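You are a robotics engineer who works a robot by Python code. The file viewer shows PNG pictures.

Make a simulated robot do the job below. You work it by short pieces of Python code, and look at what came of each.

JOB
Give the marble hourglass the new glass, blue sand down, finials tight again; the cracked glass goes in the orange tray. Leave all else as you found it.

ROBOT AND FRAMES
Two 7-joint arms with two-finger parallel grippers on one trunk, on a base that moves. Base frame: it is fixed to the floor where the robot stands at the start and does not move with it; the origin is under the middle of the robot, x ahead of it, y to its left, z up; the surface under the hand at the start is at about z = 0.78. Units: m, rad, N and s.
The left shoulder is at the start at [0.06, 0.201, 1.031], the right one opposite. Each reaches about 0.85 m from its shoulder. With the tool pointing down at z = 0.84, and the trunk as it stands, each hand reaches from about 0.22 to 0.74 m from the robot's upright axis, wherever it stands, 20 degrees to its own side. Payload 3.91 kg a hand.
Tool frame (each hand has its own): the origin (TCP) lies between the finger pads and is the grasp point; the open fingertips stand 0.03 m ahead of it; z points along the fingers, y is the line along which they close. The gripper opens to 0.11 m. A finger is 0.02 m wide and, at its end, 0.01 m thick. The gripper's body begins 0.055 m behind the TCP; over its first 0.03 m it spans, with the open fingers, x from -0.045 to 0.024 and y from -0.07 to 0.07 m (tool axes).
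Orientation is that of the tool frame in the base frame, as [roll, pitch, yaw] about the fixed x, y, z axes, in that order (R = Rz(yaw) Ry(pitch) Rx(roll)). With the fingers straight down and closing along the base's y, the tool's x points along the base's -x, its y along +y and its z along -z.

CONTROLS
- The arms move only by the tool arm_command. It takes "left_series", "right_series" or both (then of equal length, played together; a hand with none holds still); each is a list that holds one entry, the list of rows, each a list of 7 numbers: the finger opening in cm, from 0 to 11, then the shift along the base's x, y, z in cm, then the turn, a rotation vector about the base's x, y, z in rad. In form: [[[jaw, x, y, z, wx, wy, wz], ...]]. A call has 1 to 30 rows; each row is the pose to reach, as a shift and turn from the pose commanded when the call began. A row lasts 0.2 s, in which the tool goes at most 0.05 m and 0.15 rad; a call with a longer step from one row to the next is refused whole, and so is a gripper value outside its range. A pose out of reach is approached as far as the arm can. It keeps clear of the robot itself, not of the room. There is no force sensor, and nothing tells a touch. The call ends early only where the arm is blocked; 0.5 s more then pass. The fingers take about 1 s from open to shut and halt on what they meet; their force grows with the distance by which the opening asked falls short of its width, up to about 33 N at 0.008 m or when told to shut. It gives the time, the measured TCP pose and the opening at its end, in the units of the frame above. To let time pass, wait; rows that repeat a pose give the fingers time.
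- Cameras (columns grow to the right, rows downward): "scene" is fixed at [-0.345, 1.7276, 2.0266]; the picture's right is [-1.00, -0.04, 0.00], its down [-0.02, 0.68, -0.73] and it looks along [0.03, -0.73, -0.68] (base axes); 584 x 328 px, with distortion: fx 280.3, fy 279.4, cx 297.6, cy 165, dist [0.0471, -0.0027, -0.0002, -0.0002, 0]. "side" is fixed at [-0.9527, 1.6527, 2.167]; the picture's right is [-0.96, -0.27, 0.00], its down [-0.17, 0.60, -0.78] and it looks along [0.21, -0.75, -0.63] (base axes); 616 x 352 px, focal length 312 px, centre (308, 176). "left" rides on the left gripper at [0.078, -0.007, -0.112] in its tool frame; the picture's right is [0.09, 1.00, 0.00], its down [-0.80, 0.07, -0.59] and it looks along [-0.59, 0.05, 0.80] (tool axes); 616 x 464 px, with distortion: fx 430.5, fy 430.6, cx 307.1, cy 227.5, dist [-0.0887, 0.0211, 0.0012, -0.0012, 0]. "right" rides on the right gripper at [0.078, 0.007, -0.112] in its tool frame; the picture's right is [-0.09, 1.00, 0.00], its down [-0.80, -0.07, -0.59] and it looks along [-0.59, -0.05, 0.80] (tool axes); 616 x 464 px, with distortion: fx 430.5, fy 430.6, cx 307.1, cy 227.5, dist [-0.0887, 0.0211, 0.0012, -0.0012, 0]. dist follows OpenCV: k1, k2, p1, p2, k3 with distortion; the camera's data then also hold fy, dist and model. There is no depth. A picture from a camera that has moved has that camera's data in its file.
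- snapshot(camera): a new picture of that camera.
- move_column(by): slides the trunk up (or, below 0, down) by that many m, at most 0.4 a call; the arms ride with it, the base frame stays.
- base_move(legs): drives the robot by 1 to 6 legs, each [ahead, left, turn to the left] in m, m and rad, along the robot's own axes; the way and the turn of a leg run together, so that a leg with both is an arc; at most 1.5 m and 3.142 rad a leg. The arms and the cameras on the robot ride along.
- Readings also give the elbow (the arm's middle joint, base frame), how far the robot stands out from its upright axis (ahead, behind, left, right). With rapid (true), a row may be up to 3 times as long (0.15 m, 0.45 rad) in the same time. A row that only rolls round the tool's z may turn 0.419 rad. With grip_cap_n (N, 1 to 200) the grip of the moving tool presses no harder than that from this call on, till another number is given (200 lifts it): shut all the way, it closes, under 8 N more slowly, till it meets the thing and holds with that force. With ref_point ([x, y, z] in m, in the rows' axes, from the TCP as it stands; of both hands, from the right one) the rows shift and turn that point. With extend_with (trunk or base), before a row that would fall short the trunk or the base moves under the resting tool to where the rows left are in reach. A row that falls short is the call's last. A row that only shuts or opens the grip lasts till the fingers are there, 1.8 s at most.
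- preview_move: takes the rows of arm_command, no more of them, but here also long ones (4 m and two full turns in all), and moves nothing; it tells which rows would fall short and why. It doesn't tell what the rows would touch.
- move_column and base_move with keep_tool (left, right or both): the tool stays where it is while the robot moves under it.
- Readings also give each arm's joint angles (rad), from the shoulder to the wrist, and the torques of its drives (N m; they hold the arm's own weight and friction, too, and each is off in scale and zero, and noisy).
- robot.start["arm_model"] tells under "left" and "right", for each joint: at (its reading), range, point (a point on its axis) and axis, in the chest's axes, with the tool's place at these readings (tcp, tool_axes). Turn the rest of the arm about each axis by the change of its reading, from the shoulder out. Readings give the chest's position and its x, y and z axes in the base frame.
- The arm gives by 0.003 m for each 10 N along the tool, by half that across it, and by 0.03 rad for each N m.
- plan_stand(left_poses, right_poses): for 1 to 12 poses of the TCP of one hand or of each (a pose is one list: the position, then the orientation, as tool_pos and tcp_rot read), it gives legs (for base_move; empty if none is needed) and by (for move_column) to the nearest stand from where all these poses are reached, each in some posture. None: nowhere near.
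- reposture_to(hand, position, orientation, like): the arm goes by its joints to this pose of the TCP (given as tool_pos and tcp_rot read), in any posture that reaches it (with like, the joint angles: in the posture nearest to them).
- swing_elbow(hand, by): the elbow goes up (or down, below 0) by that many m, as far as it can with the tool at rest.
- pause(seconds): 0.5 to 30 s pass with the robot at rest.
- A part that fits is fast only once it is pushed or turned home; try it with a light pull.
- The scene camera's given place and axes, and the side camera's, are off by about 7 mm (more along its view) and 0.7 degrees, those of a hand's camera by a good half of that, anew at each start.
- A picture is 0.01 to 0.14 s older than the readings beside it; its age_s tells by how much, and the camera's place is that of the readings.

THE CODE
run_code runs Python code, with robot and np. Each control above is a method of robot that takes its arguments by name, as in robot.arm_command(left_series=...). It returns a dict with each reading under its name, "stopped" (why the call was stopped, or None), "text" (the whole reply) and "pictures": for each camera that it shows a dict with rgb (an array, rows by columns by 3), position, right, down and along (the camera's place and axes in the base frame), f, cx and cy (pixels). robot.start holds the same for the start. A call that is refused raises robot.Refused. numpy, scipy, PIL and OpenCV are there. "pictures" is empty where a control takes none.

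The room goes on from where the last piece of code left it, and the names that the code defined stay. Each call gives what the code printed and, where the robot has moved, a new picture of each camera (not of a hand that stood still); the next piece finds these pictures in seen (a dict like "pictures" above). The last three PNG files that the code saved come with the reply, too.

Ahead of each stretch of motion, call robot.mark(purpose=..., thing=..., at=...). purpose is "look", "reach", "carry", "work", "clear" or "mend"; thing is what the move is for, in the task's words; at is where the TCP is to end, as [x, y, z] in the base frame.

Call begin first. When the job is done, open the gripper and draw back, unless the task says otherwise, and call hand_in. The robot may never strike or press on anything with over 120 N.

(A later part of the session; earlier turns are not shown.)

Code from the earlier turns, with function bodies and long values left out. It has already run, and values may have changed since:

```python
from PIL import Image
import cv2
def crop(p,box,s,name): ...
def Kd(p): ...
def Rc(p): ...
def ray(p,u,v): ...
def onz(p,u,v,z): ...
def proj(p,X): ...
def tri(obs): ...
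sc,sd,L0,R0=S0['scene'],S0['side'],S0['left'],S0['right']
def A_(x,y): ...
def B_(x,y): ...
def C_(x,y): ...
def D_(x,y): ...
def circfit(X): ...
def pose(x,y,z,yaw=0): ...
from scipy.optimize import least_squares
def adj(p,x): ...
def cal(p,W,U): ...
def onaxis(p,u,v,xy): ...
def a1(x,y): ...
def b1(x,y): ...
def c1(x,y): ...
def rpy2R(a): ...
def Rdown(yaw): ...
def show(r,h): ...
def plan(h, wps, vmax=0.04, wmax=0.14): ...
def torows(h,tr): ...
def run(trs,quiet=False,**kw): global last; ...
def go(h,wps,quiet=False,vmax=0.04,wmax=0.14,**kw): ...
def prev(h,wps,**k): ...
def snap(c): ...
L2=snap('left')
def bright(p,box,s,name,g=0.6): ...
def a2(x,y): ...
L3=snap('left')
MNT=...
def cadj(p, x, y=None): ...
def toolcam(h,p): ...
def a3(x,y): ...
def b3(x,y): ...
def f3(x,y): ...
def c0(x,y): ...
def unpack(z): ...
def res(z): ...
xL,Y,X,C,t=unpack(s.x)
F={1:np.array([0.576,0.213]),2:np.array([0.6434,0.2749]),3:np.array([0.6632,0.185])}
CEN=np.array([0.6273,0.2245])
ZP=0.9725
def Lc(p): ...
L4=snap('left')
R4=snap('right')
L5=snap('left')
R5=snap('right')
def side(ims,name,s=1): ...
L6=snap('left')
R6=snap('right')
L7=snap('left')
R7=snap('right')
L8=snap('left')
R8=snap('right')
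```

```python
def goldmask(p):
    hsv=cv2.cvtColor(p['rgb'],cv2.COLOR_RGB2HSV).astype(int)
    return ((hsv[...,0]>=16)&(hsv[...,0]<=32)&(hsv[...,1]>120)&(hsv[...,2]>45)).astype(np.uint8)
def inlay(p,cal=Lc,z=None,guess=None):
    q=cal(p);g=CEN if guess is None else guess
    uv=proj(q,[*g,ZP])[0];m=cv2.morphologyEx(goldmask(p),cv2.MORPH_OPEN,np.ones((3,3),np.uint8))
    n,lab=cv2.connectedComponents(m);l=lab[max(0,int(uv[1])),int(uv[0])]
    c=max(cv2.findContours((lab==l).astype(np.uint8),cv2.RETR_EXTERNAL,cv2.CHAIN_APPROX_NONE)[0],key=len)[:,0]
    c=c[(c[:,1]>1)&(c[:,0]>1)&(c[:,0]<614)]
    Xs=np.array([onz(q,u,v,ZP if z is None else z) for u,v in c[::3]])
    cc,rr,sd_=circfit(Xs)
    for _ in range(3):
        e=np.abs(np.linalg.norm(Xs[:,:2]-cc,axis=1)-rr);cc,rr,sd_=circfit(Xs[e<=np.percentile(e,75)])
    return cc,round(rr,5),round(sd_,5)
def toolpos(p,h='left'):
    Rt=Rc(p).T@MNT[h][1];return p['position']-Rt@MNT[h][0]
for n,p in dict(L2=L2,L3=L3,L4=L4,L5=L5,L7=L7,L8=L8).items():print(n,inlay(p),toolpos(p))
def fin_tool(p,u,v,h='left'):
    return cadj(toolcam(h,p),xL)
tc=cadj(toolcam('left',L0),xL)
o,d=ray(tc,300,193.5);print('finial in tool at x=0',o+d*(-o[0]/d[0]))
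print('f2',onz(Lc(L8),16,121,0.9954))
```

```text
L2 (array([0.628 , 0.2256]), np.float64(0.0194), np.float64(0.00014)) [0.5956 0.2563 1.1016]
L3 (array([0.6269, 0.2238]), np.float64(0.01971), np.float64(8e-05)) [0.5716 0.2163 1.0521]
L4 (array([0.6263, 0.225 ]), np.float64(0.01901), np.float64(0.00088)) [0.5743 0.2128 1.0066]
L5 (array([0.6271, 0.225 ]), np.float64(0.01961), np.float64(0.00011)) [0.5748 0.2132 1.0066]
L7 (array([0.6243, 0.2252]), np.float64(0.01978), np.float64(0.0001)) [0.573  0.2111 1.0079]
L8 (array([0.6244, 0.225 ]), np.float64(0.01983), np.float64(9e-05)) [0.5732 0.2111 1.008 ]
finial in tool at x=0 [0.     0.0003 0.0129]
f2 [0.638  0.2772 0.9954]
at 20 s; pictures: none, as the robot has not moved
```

```python
CEN=np.array([0.6244,0.225]);F[1]=np.array([0.5738,0.2113])
r=go('left',[dict(j=3.6),dict(p=[*F[1],1.0105],dyaw=-0.14),dict(dyaw=-2*np.pi+0.14,w=0.41)])
r=go('left',[dict(j=0)])
L9=snap('left');print(inlay(L9),toolpos(L9))
r=go('left',[dict(dyaw=3.1,w=0.26)])
L10=snap('left');R10=snap('right')
side([L9['rgb'][:300,100:520],L10['rgb'][:300,100:520]],'a.png',1.6)
side([R8['rgb'][20:260,440:],R10['rgb'][20:260,440:]],'b.png',2.6)
```

```text
left t 24.3 pos [0.5736 0.2105 1.0094] rot [-3.137 -0.001 -0.568] open 0.036 stopped None
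   q [ 0.227  0.564  0.623  1.963 -0.812  0.998 -2.819] tau [ -3.81 -13.23   3.4   -3.39   0.01  -0.18  -0.06]
left t 25.1 pos [0.5741 0.211  1.0097] rot [-3.136  0.    -0.561] open 0.0241 stopped None
   q [ 0.227  0.562  0.621  1.962 -0.808  1.    -2.817] tau [ -4.82 -12.81   3.74  -3.35   0.31  -0.11  -0.04]
(array([0.6235, 0.2252]), np.float64(0.01958), np.float64(8e-05)) [0.5723 0.2111 1.0082]
left t 27.9 pos [0.5751 0.2101 1.0104] rot [-3.137  0.003  2.539] open 0.0241 stopped None
   q [-0.29   0.483 -0.038  1.955 -0.442  0.829 -0.028] tau [ -4.56 -10.27   1.31  -2.28   0.57   0.84  -0.04]
at 28 s; pictures: scene, left, side, a.png, b.png
```

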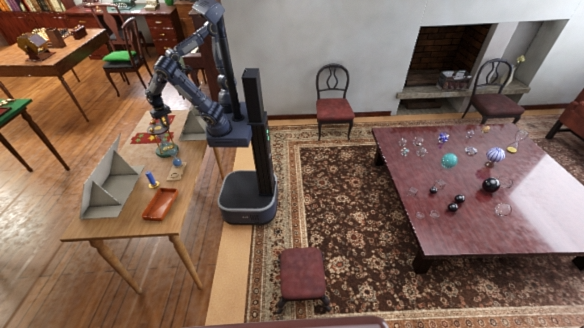

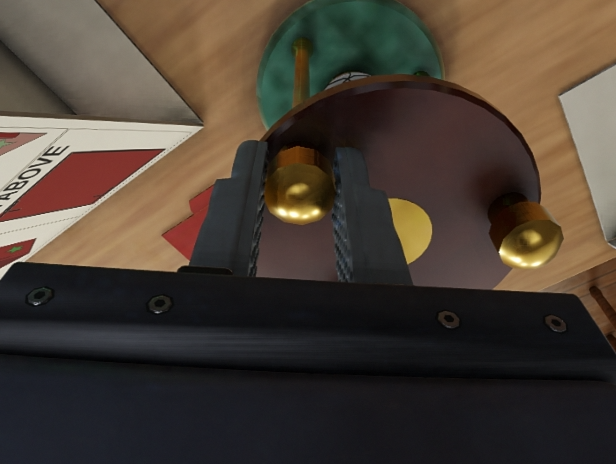

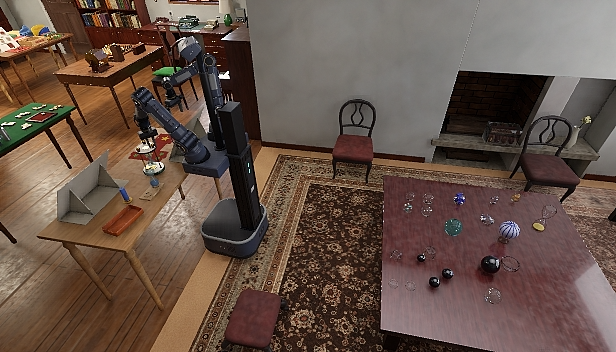

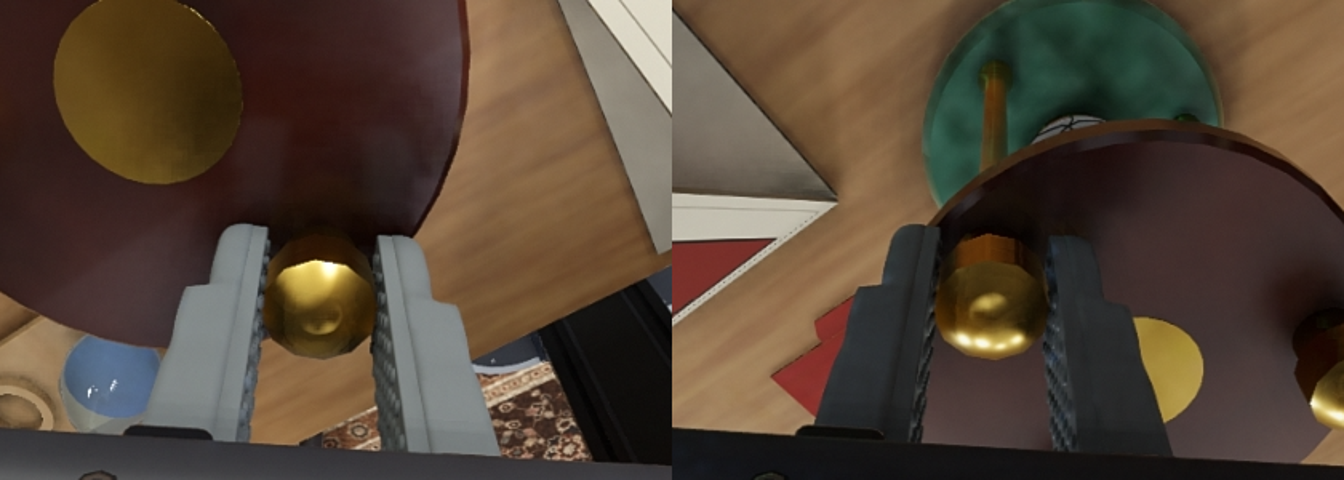

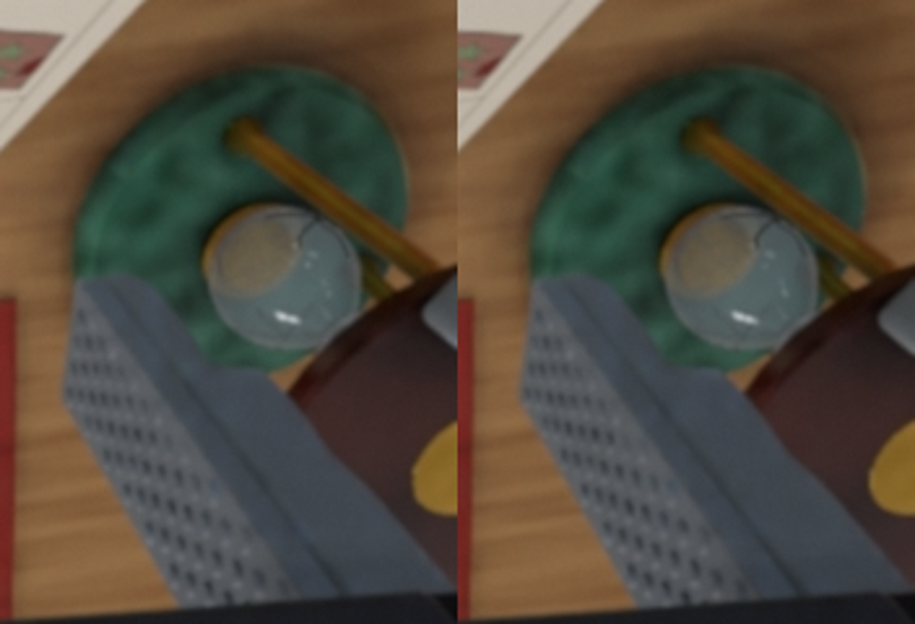

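```python
r=go('left',[dict(p=[*F[1],1.012],dyaw=0.14),dict(dyaw=3.04,w=0.26)])
L11=snap('left');R11=snap('right');print(inlay(L11),toolpos(L11))
r=go('left',[dict(p=[*F[1],1.016],n=2)])
L12=snap('left');R12=snap('right');print(inlay(L12),toolpos(L12))
side([L11['rgb'][:300,100:520],L12['rgb'][:300,100:520]],'a.png',1.6)
side([R10['rgb'][20:260,440:],R11['rgb'][20:260,440:],R12['rgb'][20:260,440:]],'b.png',2.6)
```

```text
left t 30.8 pos [0.5737 0.2104 1.0114] rot [-3.138 -0.003 -0.564] open 0.0241 stopped None
   q [-0.901  0.632 -0.831  1.962  0.147  0.768  2.635] tau [-5.34 -9.01 -0.37 -4.07  0.56  0.17  0.01]
(array([0.6225, 0.2256]), np.float64(0.0199), np.float64(0.00011)) [0.5715 0.2109 1.0107]
left t 31.4 pos [0.5737 0.2103 1.0114] rot [-3.139 -0.003 -0.561] open 0.0241 stopped None
   q [-0.906  0.63  -0.833  1.965  0.147  0.768  2.641] tau [ -6.34 -13.06  -1.    -5.94   0.16   0.61  -0.02]
(array([0.6224, 0.2254]), np.float64(0.01993), np.float64(9e-05)) [0.5715 0.2108 1.0107]
at 31 s; pictures: scene, left, side, a.png, b.png
```

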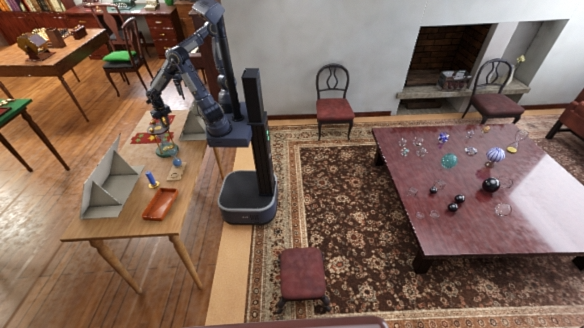

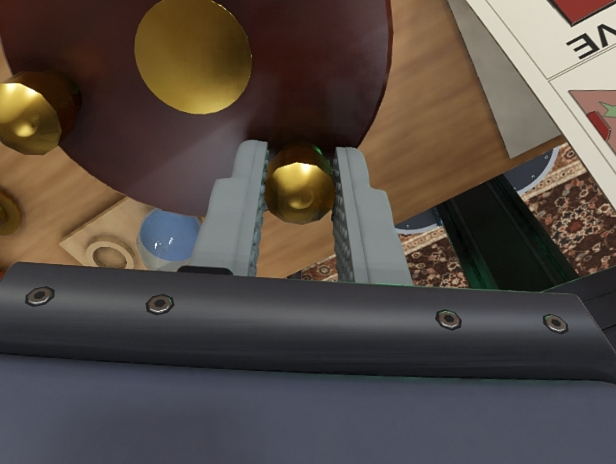

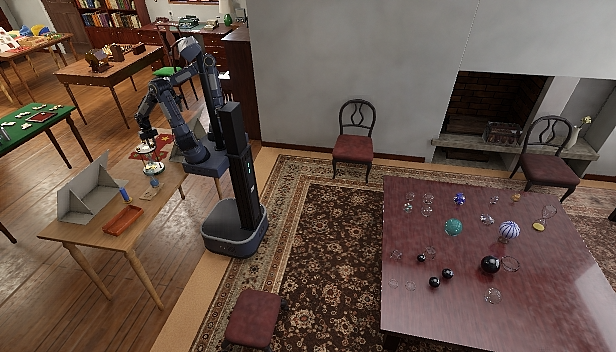

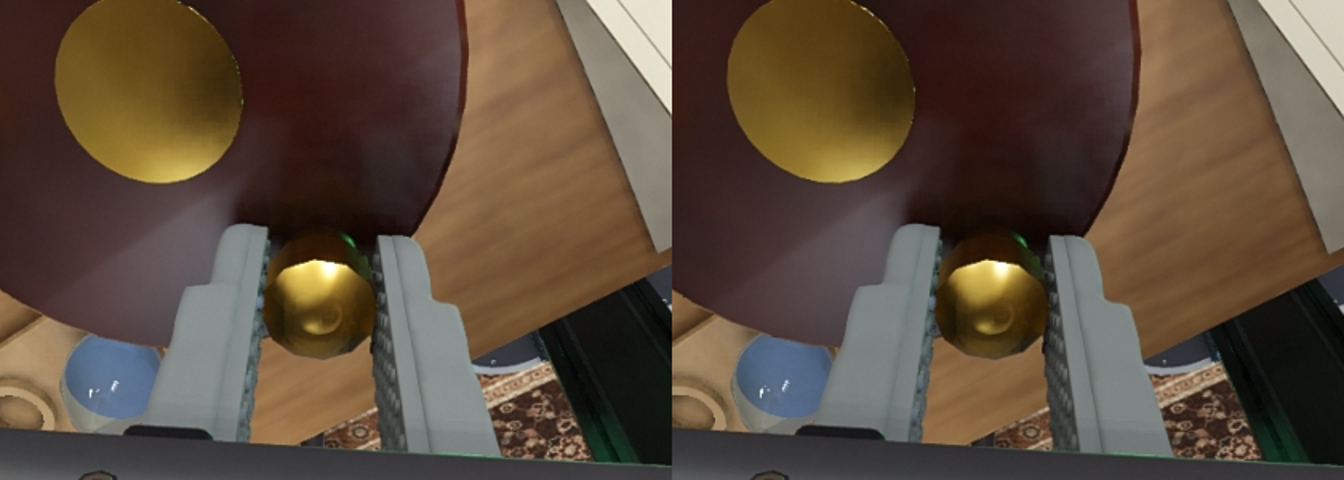

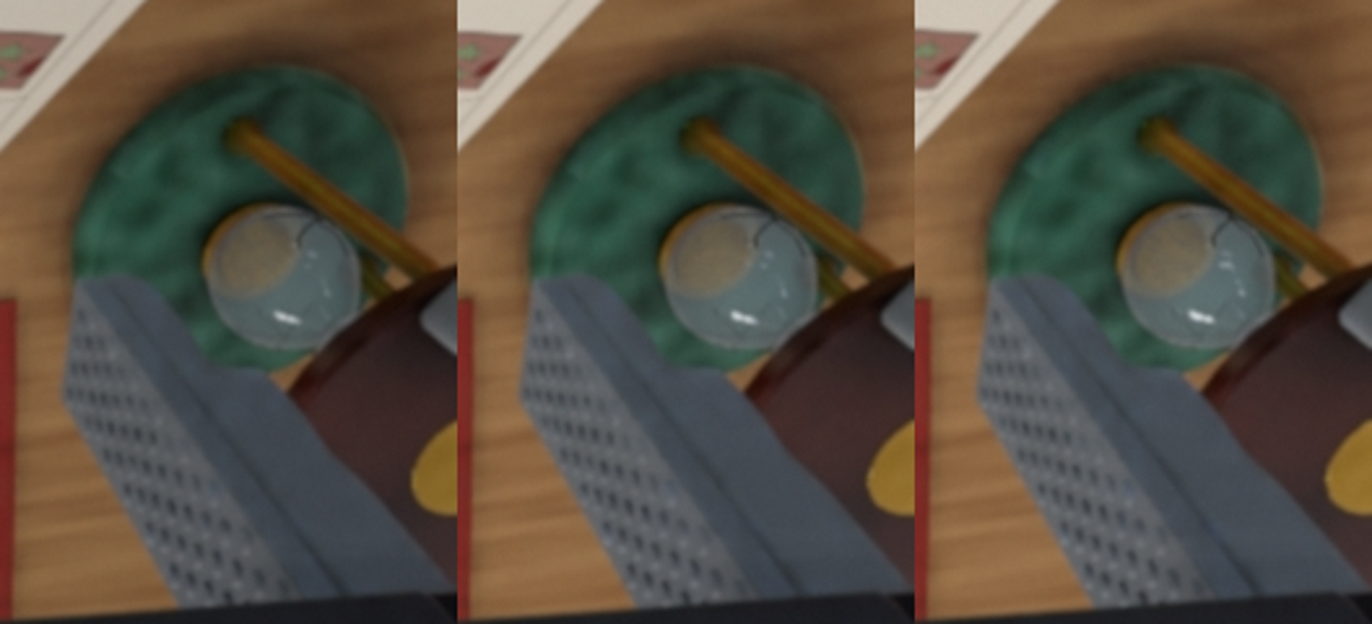

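```python
F[1]=np.array([0.5733,0.2110])
r=go('left',[dict(j=3.6),dict(p=[*F[1],1.012],dyaw=-0.14),dict(dyaw=-2*np.pi+0.14,w=0.41)])
r=go('left',[dict(j=0)])
L13=snap('left');print(inlay(L13),toolpos(L13))
r=go('left',[dict(p=[*F[1],1.014],dyaw=0.14),dict(dyaw=3.0,w=0.26)])
L14=snap('left');R14=snap('right')
side([L13['rgb'][:300,100:520],L14['rgb'][:300,100:520]],'a.png',1.6)
side([R12['rgb'][20:260,440:],R14['rgb'][20:260,440:]],'b.png',2.6)
```

```text
left t 35.7 pos [0.5735 0.2094 1.011 ] rot [-3.137 -0.001 -0.571] open 0.0356 stopped None
   q [ 0.229  0.562  0.628  1.962 -0.808  1.004 -2.826] tau [ -4.4  -12.78   3.07  -3.39  -0.13  -0.19  -0.04]
left t 36.4 pos [0.5719 0.2111 1.012 ] rot [-3.138  0.001 -0.562] open 0.0239 stopped None
   q [ 0.227  0.56   0.625  1.962 -0.806  1.005 -2.819] tau [ -4.79 -11.37   3.6   -3.11   0.41  -0.26  -0.02]
(array([0.6223, 0.2244]), np.float64(0.01949), np.float64(0.00011)) [0.5708 0.2104 1.0089]
left t 39.4 pos [0.5736 0.2098 1.0111] rot [-3.139  0.003  2.578] open 0.0239 stopped None
   q [-0.295  0.476 -0.04   1.96  -0.442  0.833  0.014] tau [ -5.3  -11.81   1.99  -3.55   0.55   0.93  -0.01]
at 39 s; pictures: scene, left, side, a.png, b.png
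```

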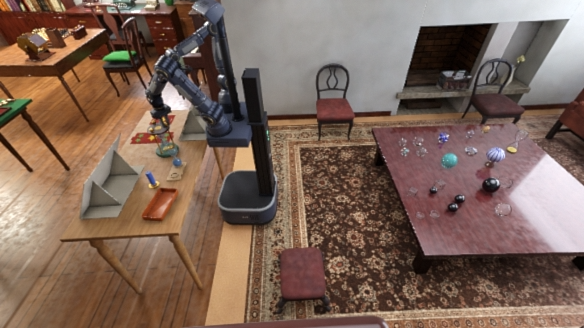

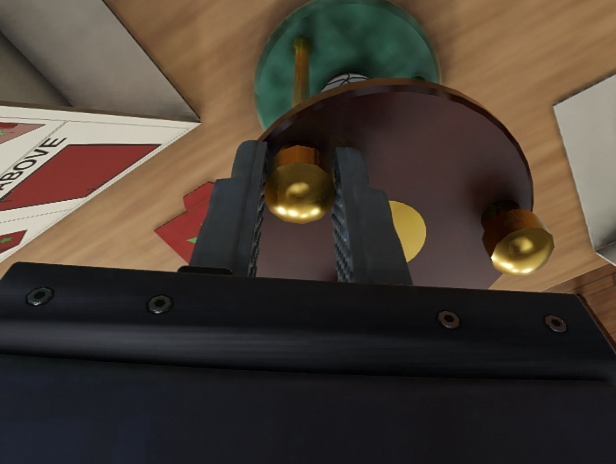

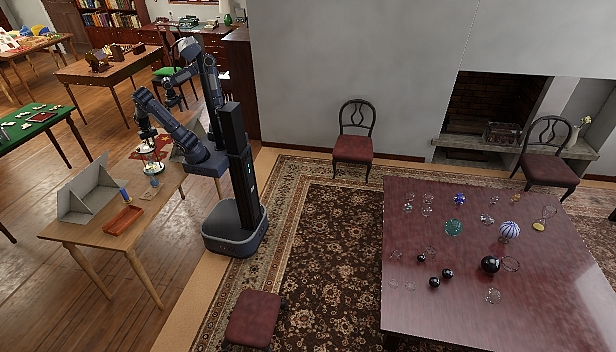

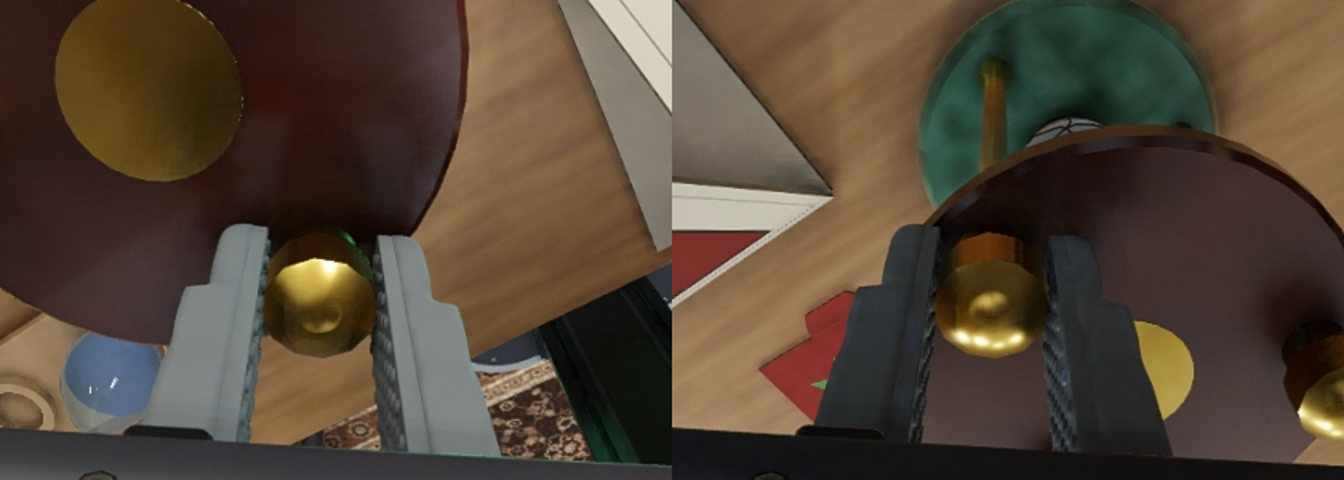

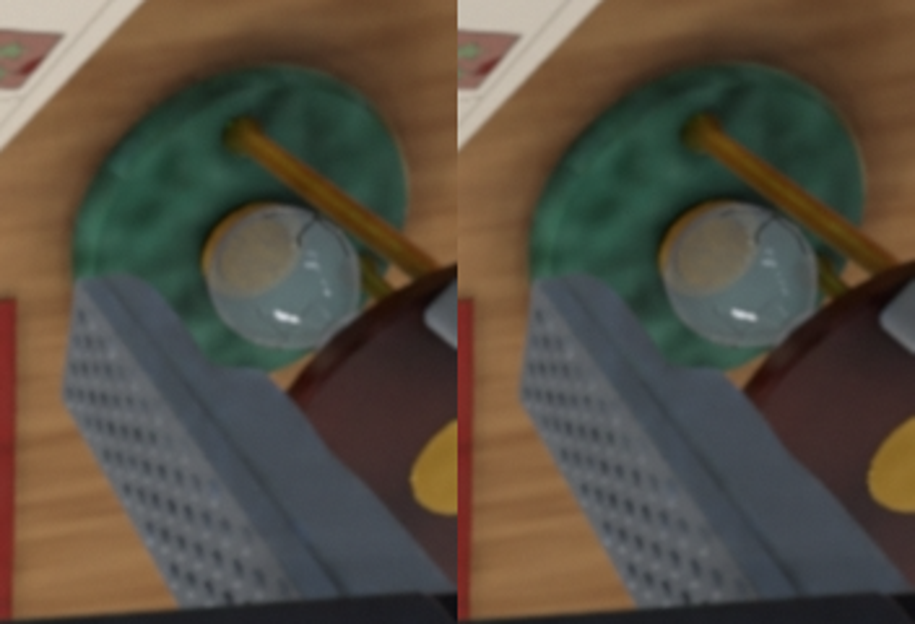

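```python
r=go('left',[dict(p=[*F[1],1.0145],dyaw=0.14),dict(dyaw=3.0,w=0.26)])
L15=snap('left');R15=snap('right');print(inlay(L15),toolpos(L15))
r=go('left',[dict(p=[*F[1],1.0185],n=2)])
L16=snap('left');R16=snap('right');print(inlay(L16),toolpos(L16))
side([L15['rgb'][:300,100:520],L16['rgb'][:300,100:520]],'a.png',1.6)
side([R14['rgb'][20:260,440:],R15['rgb'][20:260,440:],R16['rgb'][20:260,440:]],'b.png',2.6)
```

```text
left t 42.4 pos [0.5715 0.2079 1.0135] rot [ 3.138  0.003 -0.569] open 0.0239 stopped None
   q [-0.888  0.621 -0.808  1.958  0.127  0.78   2.651] tau [ -4.2  -10.43  -2.19  -6.21  -0.12  -0.89  -0.03]
(array([0.6226, 0.2242]), np.float64(0.01988), np.float64(9e-05)) [0.572  0.2086 1.0119]
left t 43.2 pos [0.5733 0.2095 1.0145] rot [ 3.136  0.005 -0.57 ] open 0.0239 stopped None
   q [-0.89   0.62  -0.81   1.957  0.126  0.787  2.651] tau [ -6.2  -13.84  -1.54  -6.83   0.02  -0.05  -0.01]
(array([0.622 , 0.2248]), np.float64(0.01993), np.float64(0.00011)) [0.5715 0.2094 1.0123]
at 43 s; pictures: scene, left, side, a.png, b.png
```

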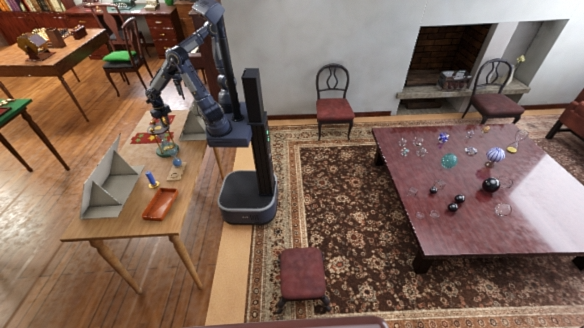

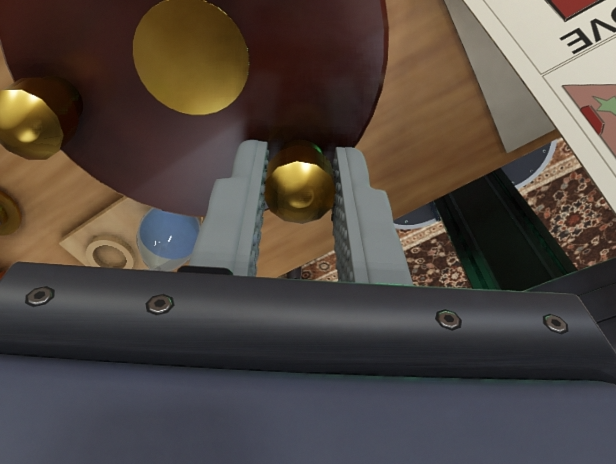

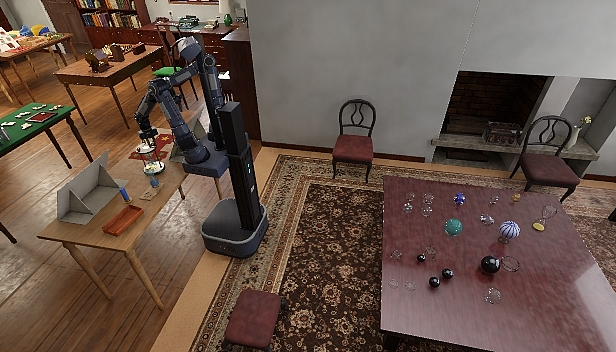

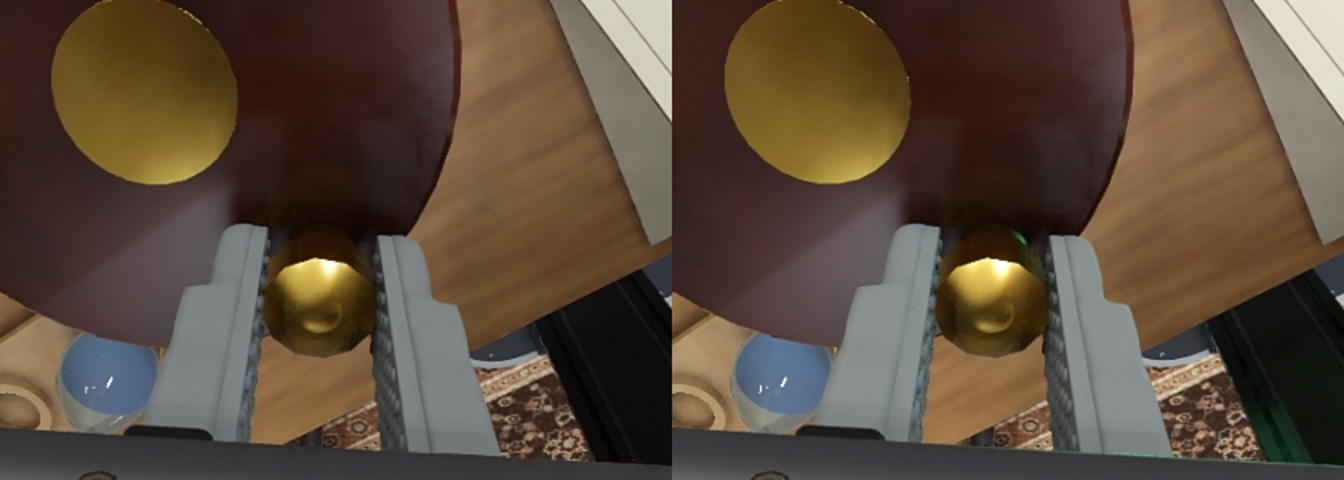

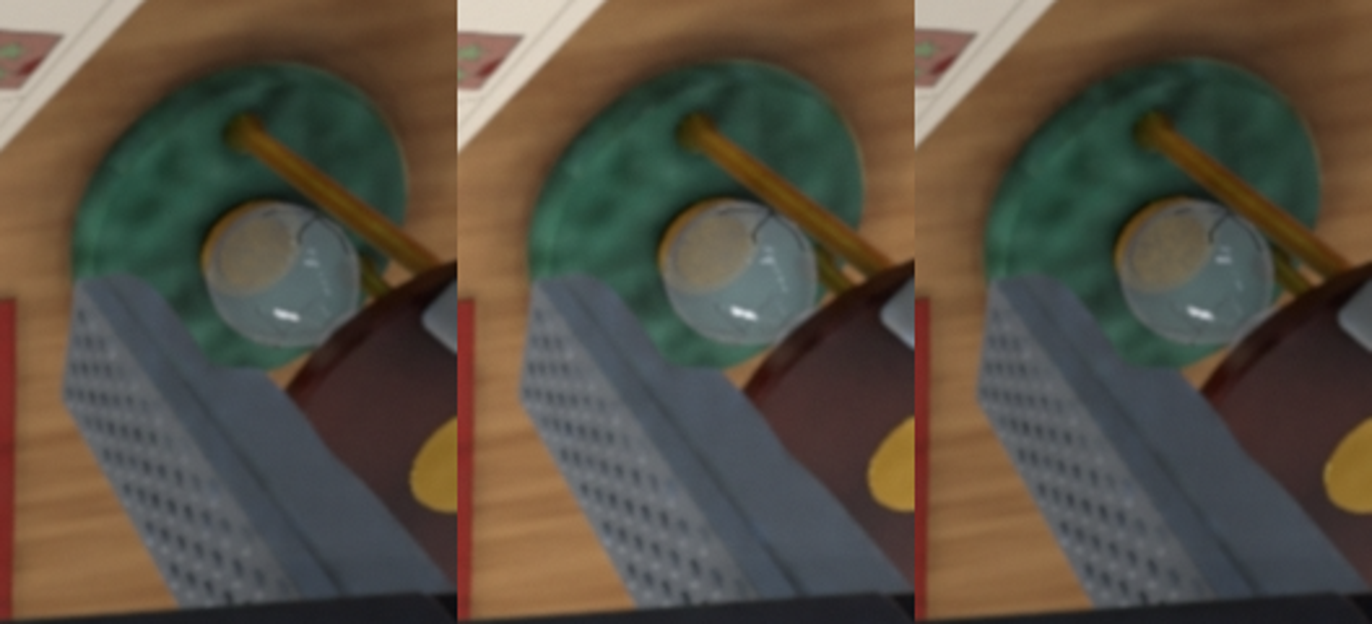

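```python
def tile(ps,box,s,name,g=0.55,cols=None):
    ims=[np.array(Image.fromarray((255*(p['rgb']/255.)**g).astype(np.uint8)).crop(box).resize((int((box[2]-box[0])*s),int((box[3]-box[1])*s)),Image.BICUBIC)) for p in ps]
    cols=cols or len(ims)
    while len(ims)%cols: ims.append(ims[0]*0)
    Image.fromarray(np.concatenate([np.concatenate(ims[i:i+cols],1) for i in range(0,len(ims),cols)],0)).save(name)
tile([L4,L7,L9,L11,L13,L15],(250,110,350,235),4.5,'a.png',cols=3)
tile([L6,L10,L14],(240,90,360,235),4,'b.png')
tile([R4,R7,R11,R15],(560,110,616,220),6,'c.png')
```

```text
at 43 s; pictures: a.png, b.png, c.png
```

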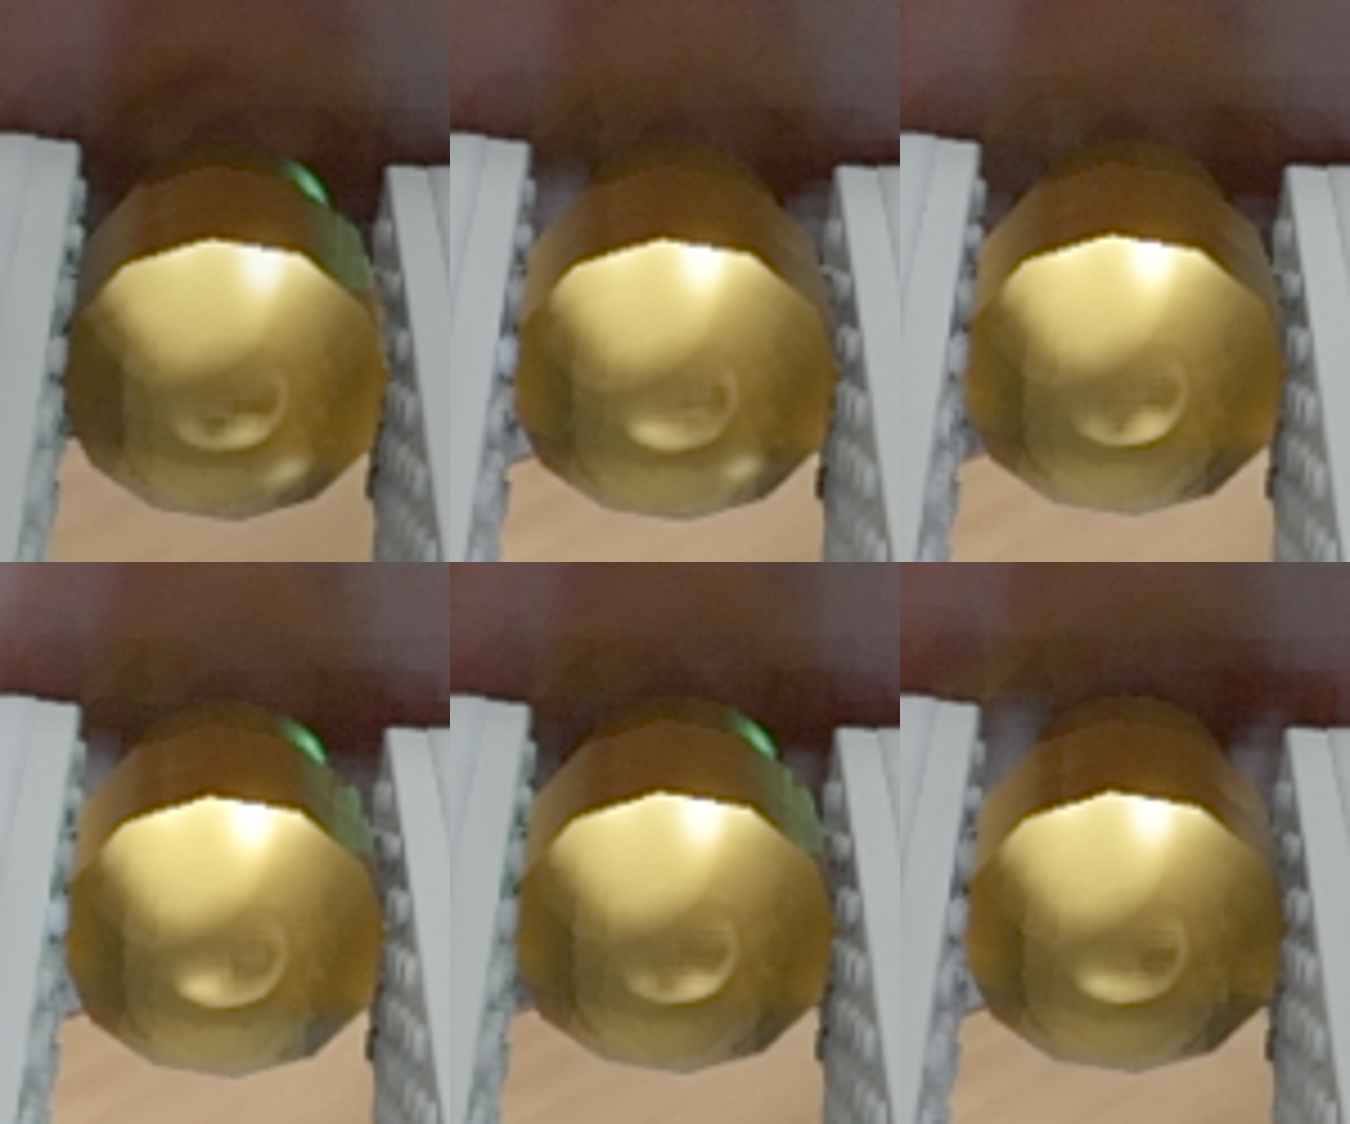

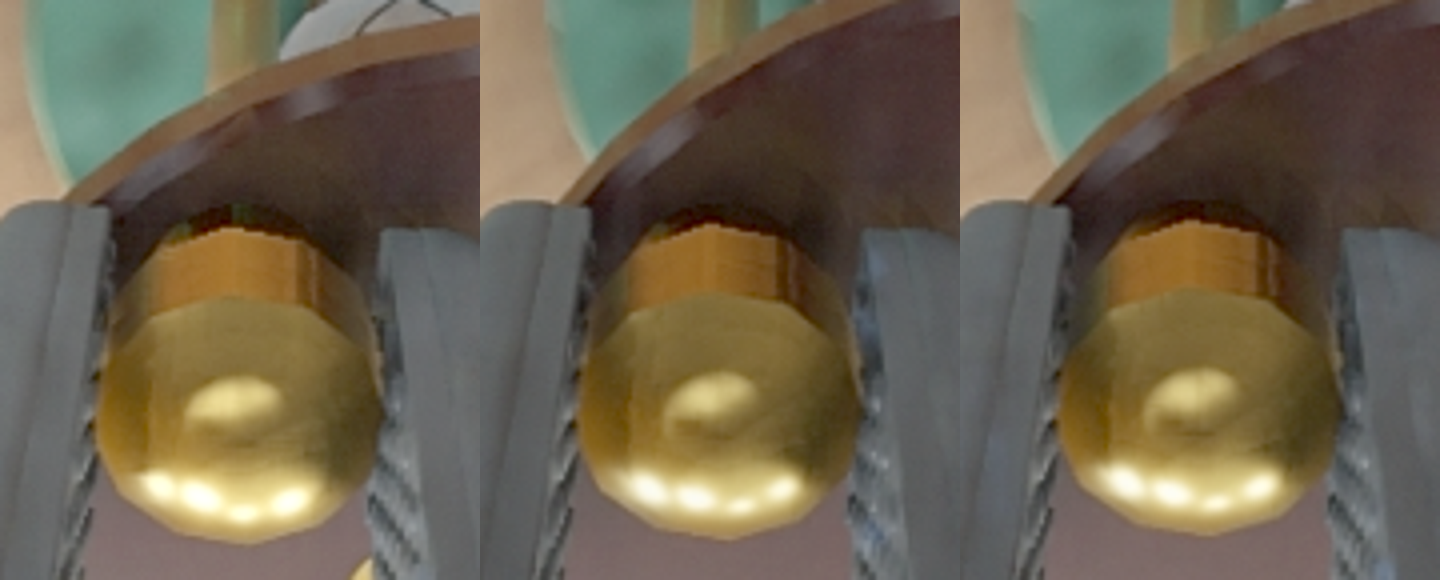

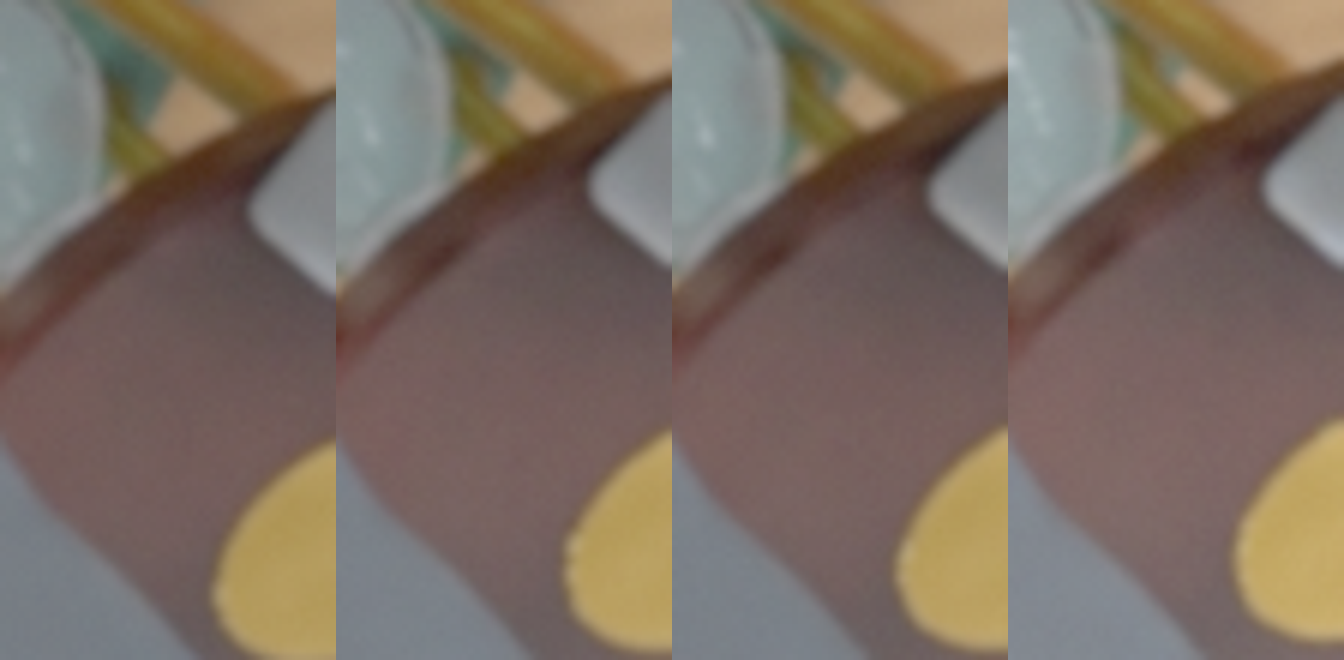

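```python
from scipy.ndimage import map_coordinates,gaussian_filter
def edges(p,uv,nrm,rng=3.0,minG=4):
    im=gaussian_filter(p['rgb'].astype(float),(0.7,0.7,0));t=np.arange(-rng,rng+.01,0.1);out=[];ok=[]
    for c,n in zip(uv,nrm):
        q=c[None]+t[:,None]*n[None]
        if q[:,0].min()<1 or q[:,1].min()<1 or q[:,0].max()>614 or q[:,1].max()>462: out.append(c);ok.append(False);continue
        pr=np.stack([map_coordinates(im[...,k],[q[:,1],q[:,0]],order=1) for k in range(3)],1)
        g=np.linalg.norm(pr[10:]-pr[:-10],axis=1);i=np.argmax(g)
        w=np.clip(g-0.6*g[i],0,None);out.append(c+n*(w@t[5:-5]/max(w.sum(),1e-9)));ok.append(g[i]>minG and 0<i<len(g)-1)
    return np.array(out),np.array(ok)
def circ3(c,r,n=90,a0=0,a1=2*np.pi):
    a=np.linspace(a0,a1,n,endpoint=False);return np.c_[c[0]+r*np.cos(a),c[1]+r*np.sin(a),np.full(n,c[2])]
def circ_edges(p,q,c,r,n=90,rng=3.0,minG=4):
    uv=proj(q,circ3(c,r,n));uv2=proj(q,circ3(c,r*1.01,n));tg=np.roll(uv,-1,0)-np.roll(uv,1,0);nr=np.c_[tg[:,1],-tg[:,0]];nr/=np.linalg.norm(nr,axis=1)[:,None]
    return edges(p,uv,nr,rng,minG)
def fit_inlay(p,cal=Lc,r0=0.0198):
    q=cal(p);cc,rr,_=inlay(p,cal);c=np.array([*cc,ZP])
    e,ok=circ_edges(p,q,c,rr,120,3.0,8);e=e[ok]
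    f=lambda c:np.array([np.linalg.norm(onz(q,u,v,c[2])[:2]-c[:2])-r0 for u,v in e])/1e-4
    s=least_squares(f,c,loss='soft_l1',x_scale=1e-3);return s.x,len(e),np.std(s.fun)
# finial rim: 12-gon vertices from tile a.png (4.5x, origin 250,110)
vt={'L4':(L4,[(212,239),(302,255),(121,268),(232,520),(318,497)],0,0),
 'L7':(L7,[(661,238),(752,254),(571,267),(682,520),(768,497)],450,0),
 'L9':(L9,[(1112,235),(1202,251),(1022,264),(1132,516),(1217,493)],900,0),
 'L11':(L11,[(212,795),(302,811),(122,824),(232,1077),(317,1054)],0,562),
 'L13':(L13,[(661,792),(751,808),(571,821),(682,1073),(767,1051)],450,562),
 'L15':(L15,[(1111,791),(1201,807),(1021,820),(1132,1073),(1217,1050)],900,562)}
for k,(p,v,ox,oy) in vt.items():
    c,n,sd_=fit_inlay(p);q=Lc(p)
    uv=[(250+(a-ox)/4.5-.5,110+(b-oy)/4.5-.5) for a,b in v]
    def g(z): return np.linalg.norm((onz(q,*uv[0],z)+onz(q,*uv[3],z))[:2]/2-c[:2])-0.0527
    from scipy.optimize import brentq
    z=brentq(g,0.98,1.01);print(k,c,n,round(sd_,2),'cam above plate',round(q['position'][2]-c[2],4),'finial rim above plate',round(z-c[2],4),'dia',round(np.linalg.norm(onz(q,*uv[0],z)-onz(q,*uv[3],z)),5),(onz(q,*uv[0],z)+onz(q,*uv[3],z))/2)
```

```text
L4 [0.6263 0.2242 0.9723] 54 0.43 cam above plate 0.1461 finial rim above plate 0.0238 dia 0.02478 [0.5749 0.2126 0.9961]
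L7 [0.6245 0.2247 0.9736] 100 0.76 cam above plate 0.1462 finial rim above plate 0.0238 dia 0.02488 [0.5737 0.2108 0.9974]
L9 [0.6235 0.2249 0.9728] 94 0.76 cam above plate 0.1474 finial rim above plate 0.0239 dia 0.02487 [0.5727 0.2109 0.9967]
L11 [0.6228 0.2247 0.9744] 102 0.78 cam above plate 0.1485 finial rim above plate 0.0247 dia 0.02492 [0.572  0.2107 0.9991]
L13 [0.6223 0.2242 0.9724] 90 0.68 cam above plate 0.1485 finial rim above plate 0.0247 dia 0.02484 [0.5715 0.2102 0.9971]
L15 [0.6229 0.2236 0.974 ] 104 0.75 cam above plate 0.1496 finial rim above plate 0.0257 dia 0.02507 [0.5724 0.2084 0.9997]
at 43 s; pictures: none, as the robot has not moved
```

```python
F[1]=np.array([0.5738,0.2100])
r=go('left',[dict(j=3.6),dict(p=[*F[1],1.0115],dyaw=-0.14),dict(dyaw=-2*np.pi+0.14,w=0.41)])
r=go('left',[dict(j=0)])
L17=snap('left');print(fit_inlay(L17),toolpos(L17))
r=go('left',[dict(p=[*F[1],1.013],dyaw=0.14),dict(dyaw=3.0,w=0.26),dict(p=[*F[1],1.0155],dyaw=0.14),dict(dyaw=3.0,w=0.26)])
L18=snap('left');R18=snap('right');c=fit_inlay(L18);print(c,toolpos(L18),Lc(L18)['position'][2]-c[0][2],Lc(L17)['position'][2]-fit_inlay(L17)[0][2])
tile([L15,L17,L18],(250,110,350,235),4.5,'a.png',cols=3)
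side([R15['rgb'][20:260,440:],R18['rgb'][20:260,440:]],'b.png',2.6)
```

```text
left t 47.3 pos [0.572  0.209  1.0099] rot [-3.138  0.002 -0.574] open 0.036 stopped None
   q [ 0.234  0.569  0.637  1.96  -0.815  1.011 -2.819] tau [ -4.16 -12.64   2.84  -3.61  -0.1   -0.18  -0.02]
left t 48.0 pos [0.5721 0.2087 1.0101] rot [-3.14   0.003 -0.574] open 0.0237 stopped None
   q [ 0.232  0.571  0.637  1.958 -0.813  1.012 -2.819] tau [ -3.22 -13.87   2.46  -4.92  -0.76   0.1   -0.06]
(array([0.6223, 0.2227, 0.9731]), 106, np.float64(0.6998306557825362)) [0.5727 0.2072 1.0085]
left t 53.8 pos [0.5724 0.2067 1.014 ] rot [-3.14   0.003 -0.574] open 0.0237 stopped None
   q [-0.885  0.614 -0.791  1.955  0.103  0.782  2.676] tau [ -3.46 -10.35  -0.93  -4.35  -0.14  -0.18  -0.08]
(array([0.6203, 0.2229, 0.9725]), 120, np.float64(0.8209771268300908)) [0.5711 0.2069 1.0119] 0.15122360736034013 0.14714844152880735
at 54 s; pictures: scene, side, a.png, b.png
```

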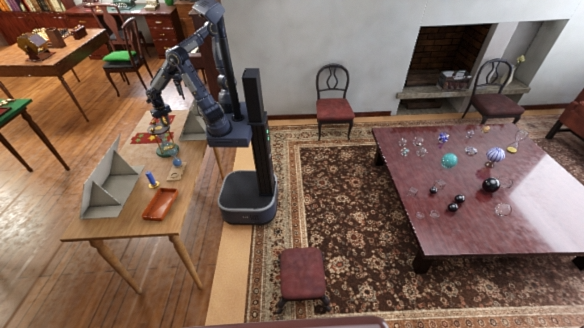

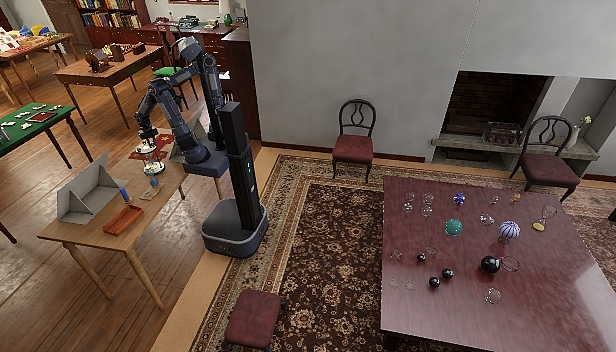

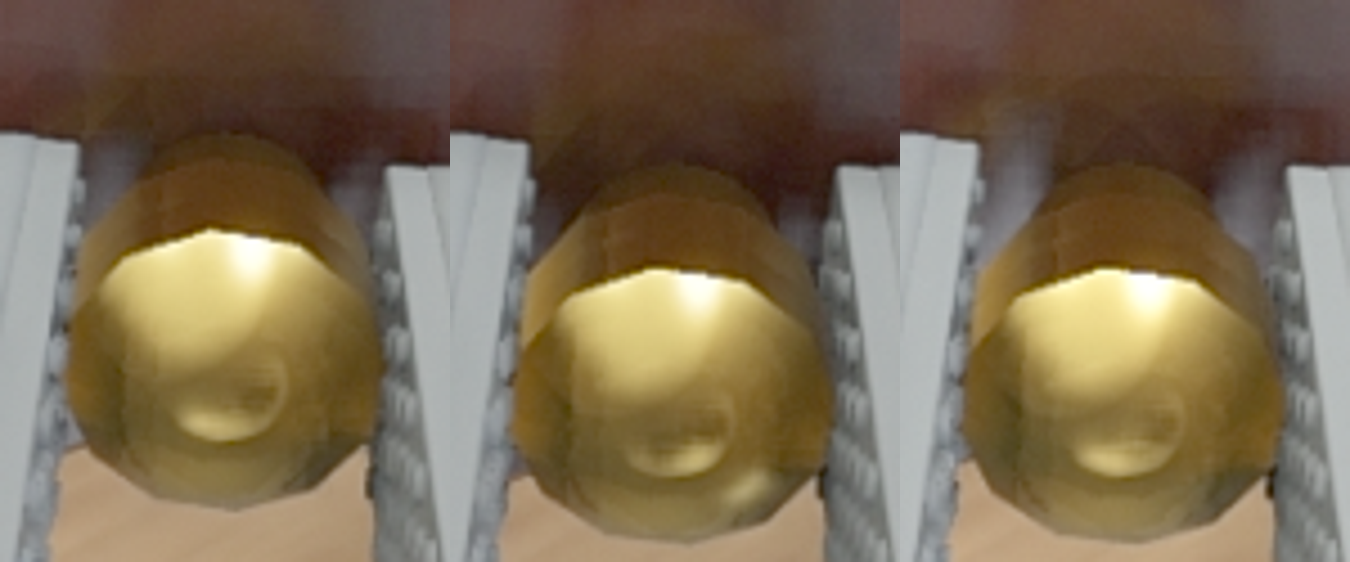

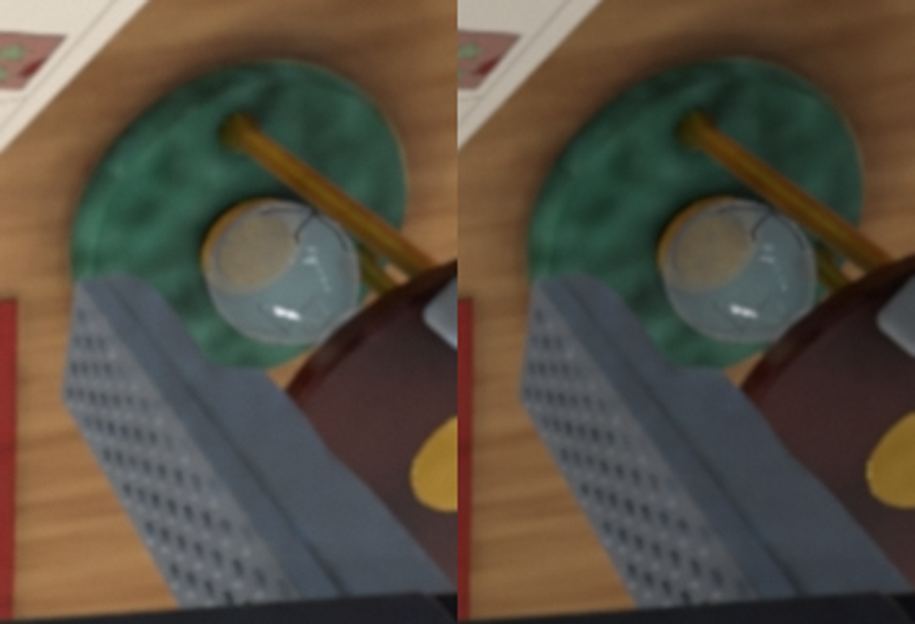

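```python
CEN=np.array([0.6208,0.2229])
r=go('left',[dict(p=[*F[1],1.0215],n=3)])
L19=snap('left');R19=snap('right');c=fit_inlay(L19);print(c,toolpos(L19),Lc(L19)['position'][2]-c[0][2])
side([L18['rgb'][:300,100:520],L19['rgb'][:300,100:520]],'a.png',1.6)
side([R18['rgb'][20:260,440:],R19['rgb'][20:260,440:]],'b.png',2.6)
```

```text
left t 54.6 pos [0.5751 0.2065 1.0195] rot [-3.14   0.003 -0.575] open 0.0237 stopped None
   q [-0.892  0.604 -0.798  1.946  0.096  0.803  2.677] tau [ -4.41 -10.34  -1.36  -4.44  -0.13   0.01   0.01]
(array([0.6217, 0.2224, 0.9735]), 120, np.float64(0.8818075890722242)) [0.5735 0.2067 1.0184] 0.15672429337982308
at 55 s; pictures: scene, left, side, a.png, b.png
```

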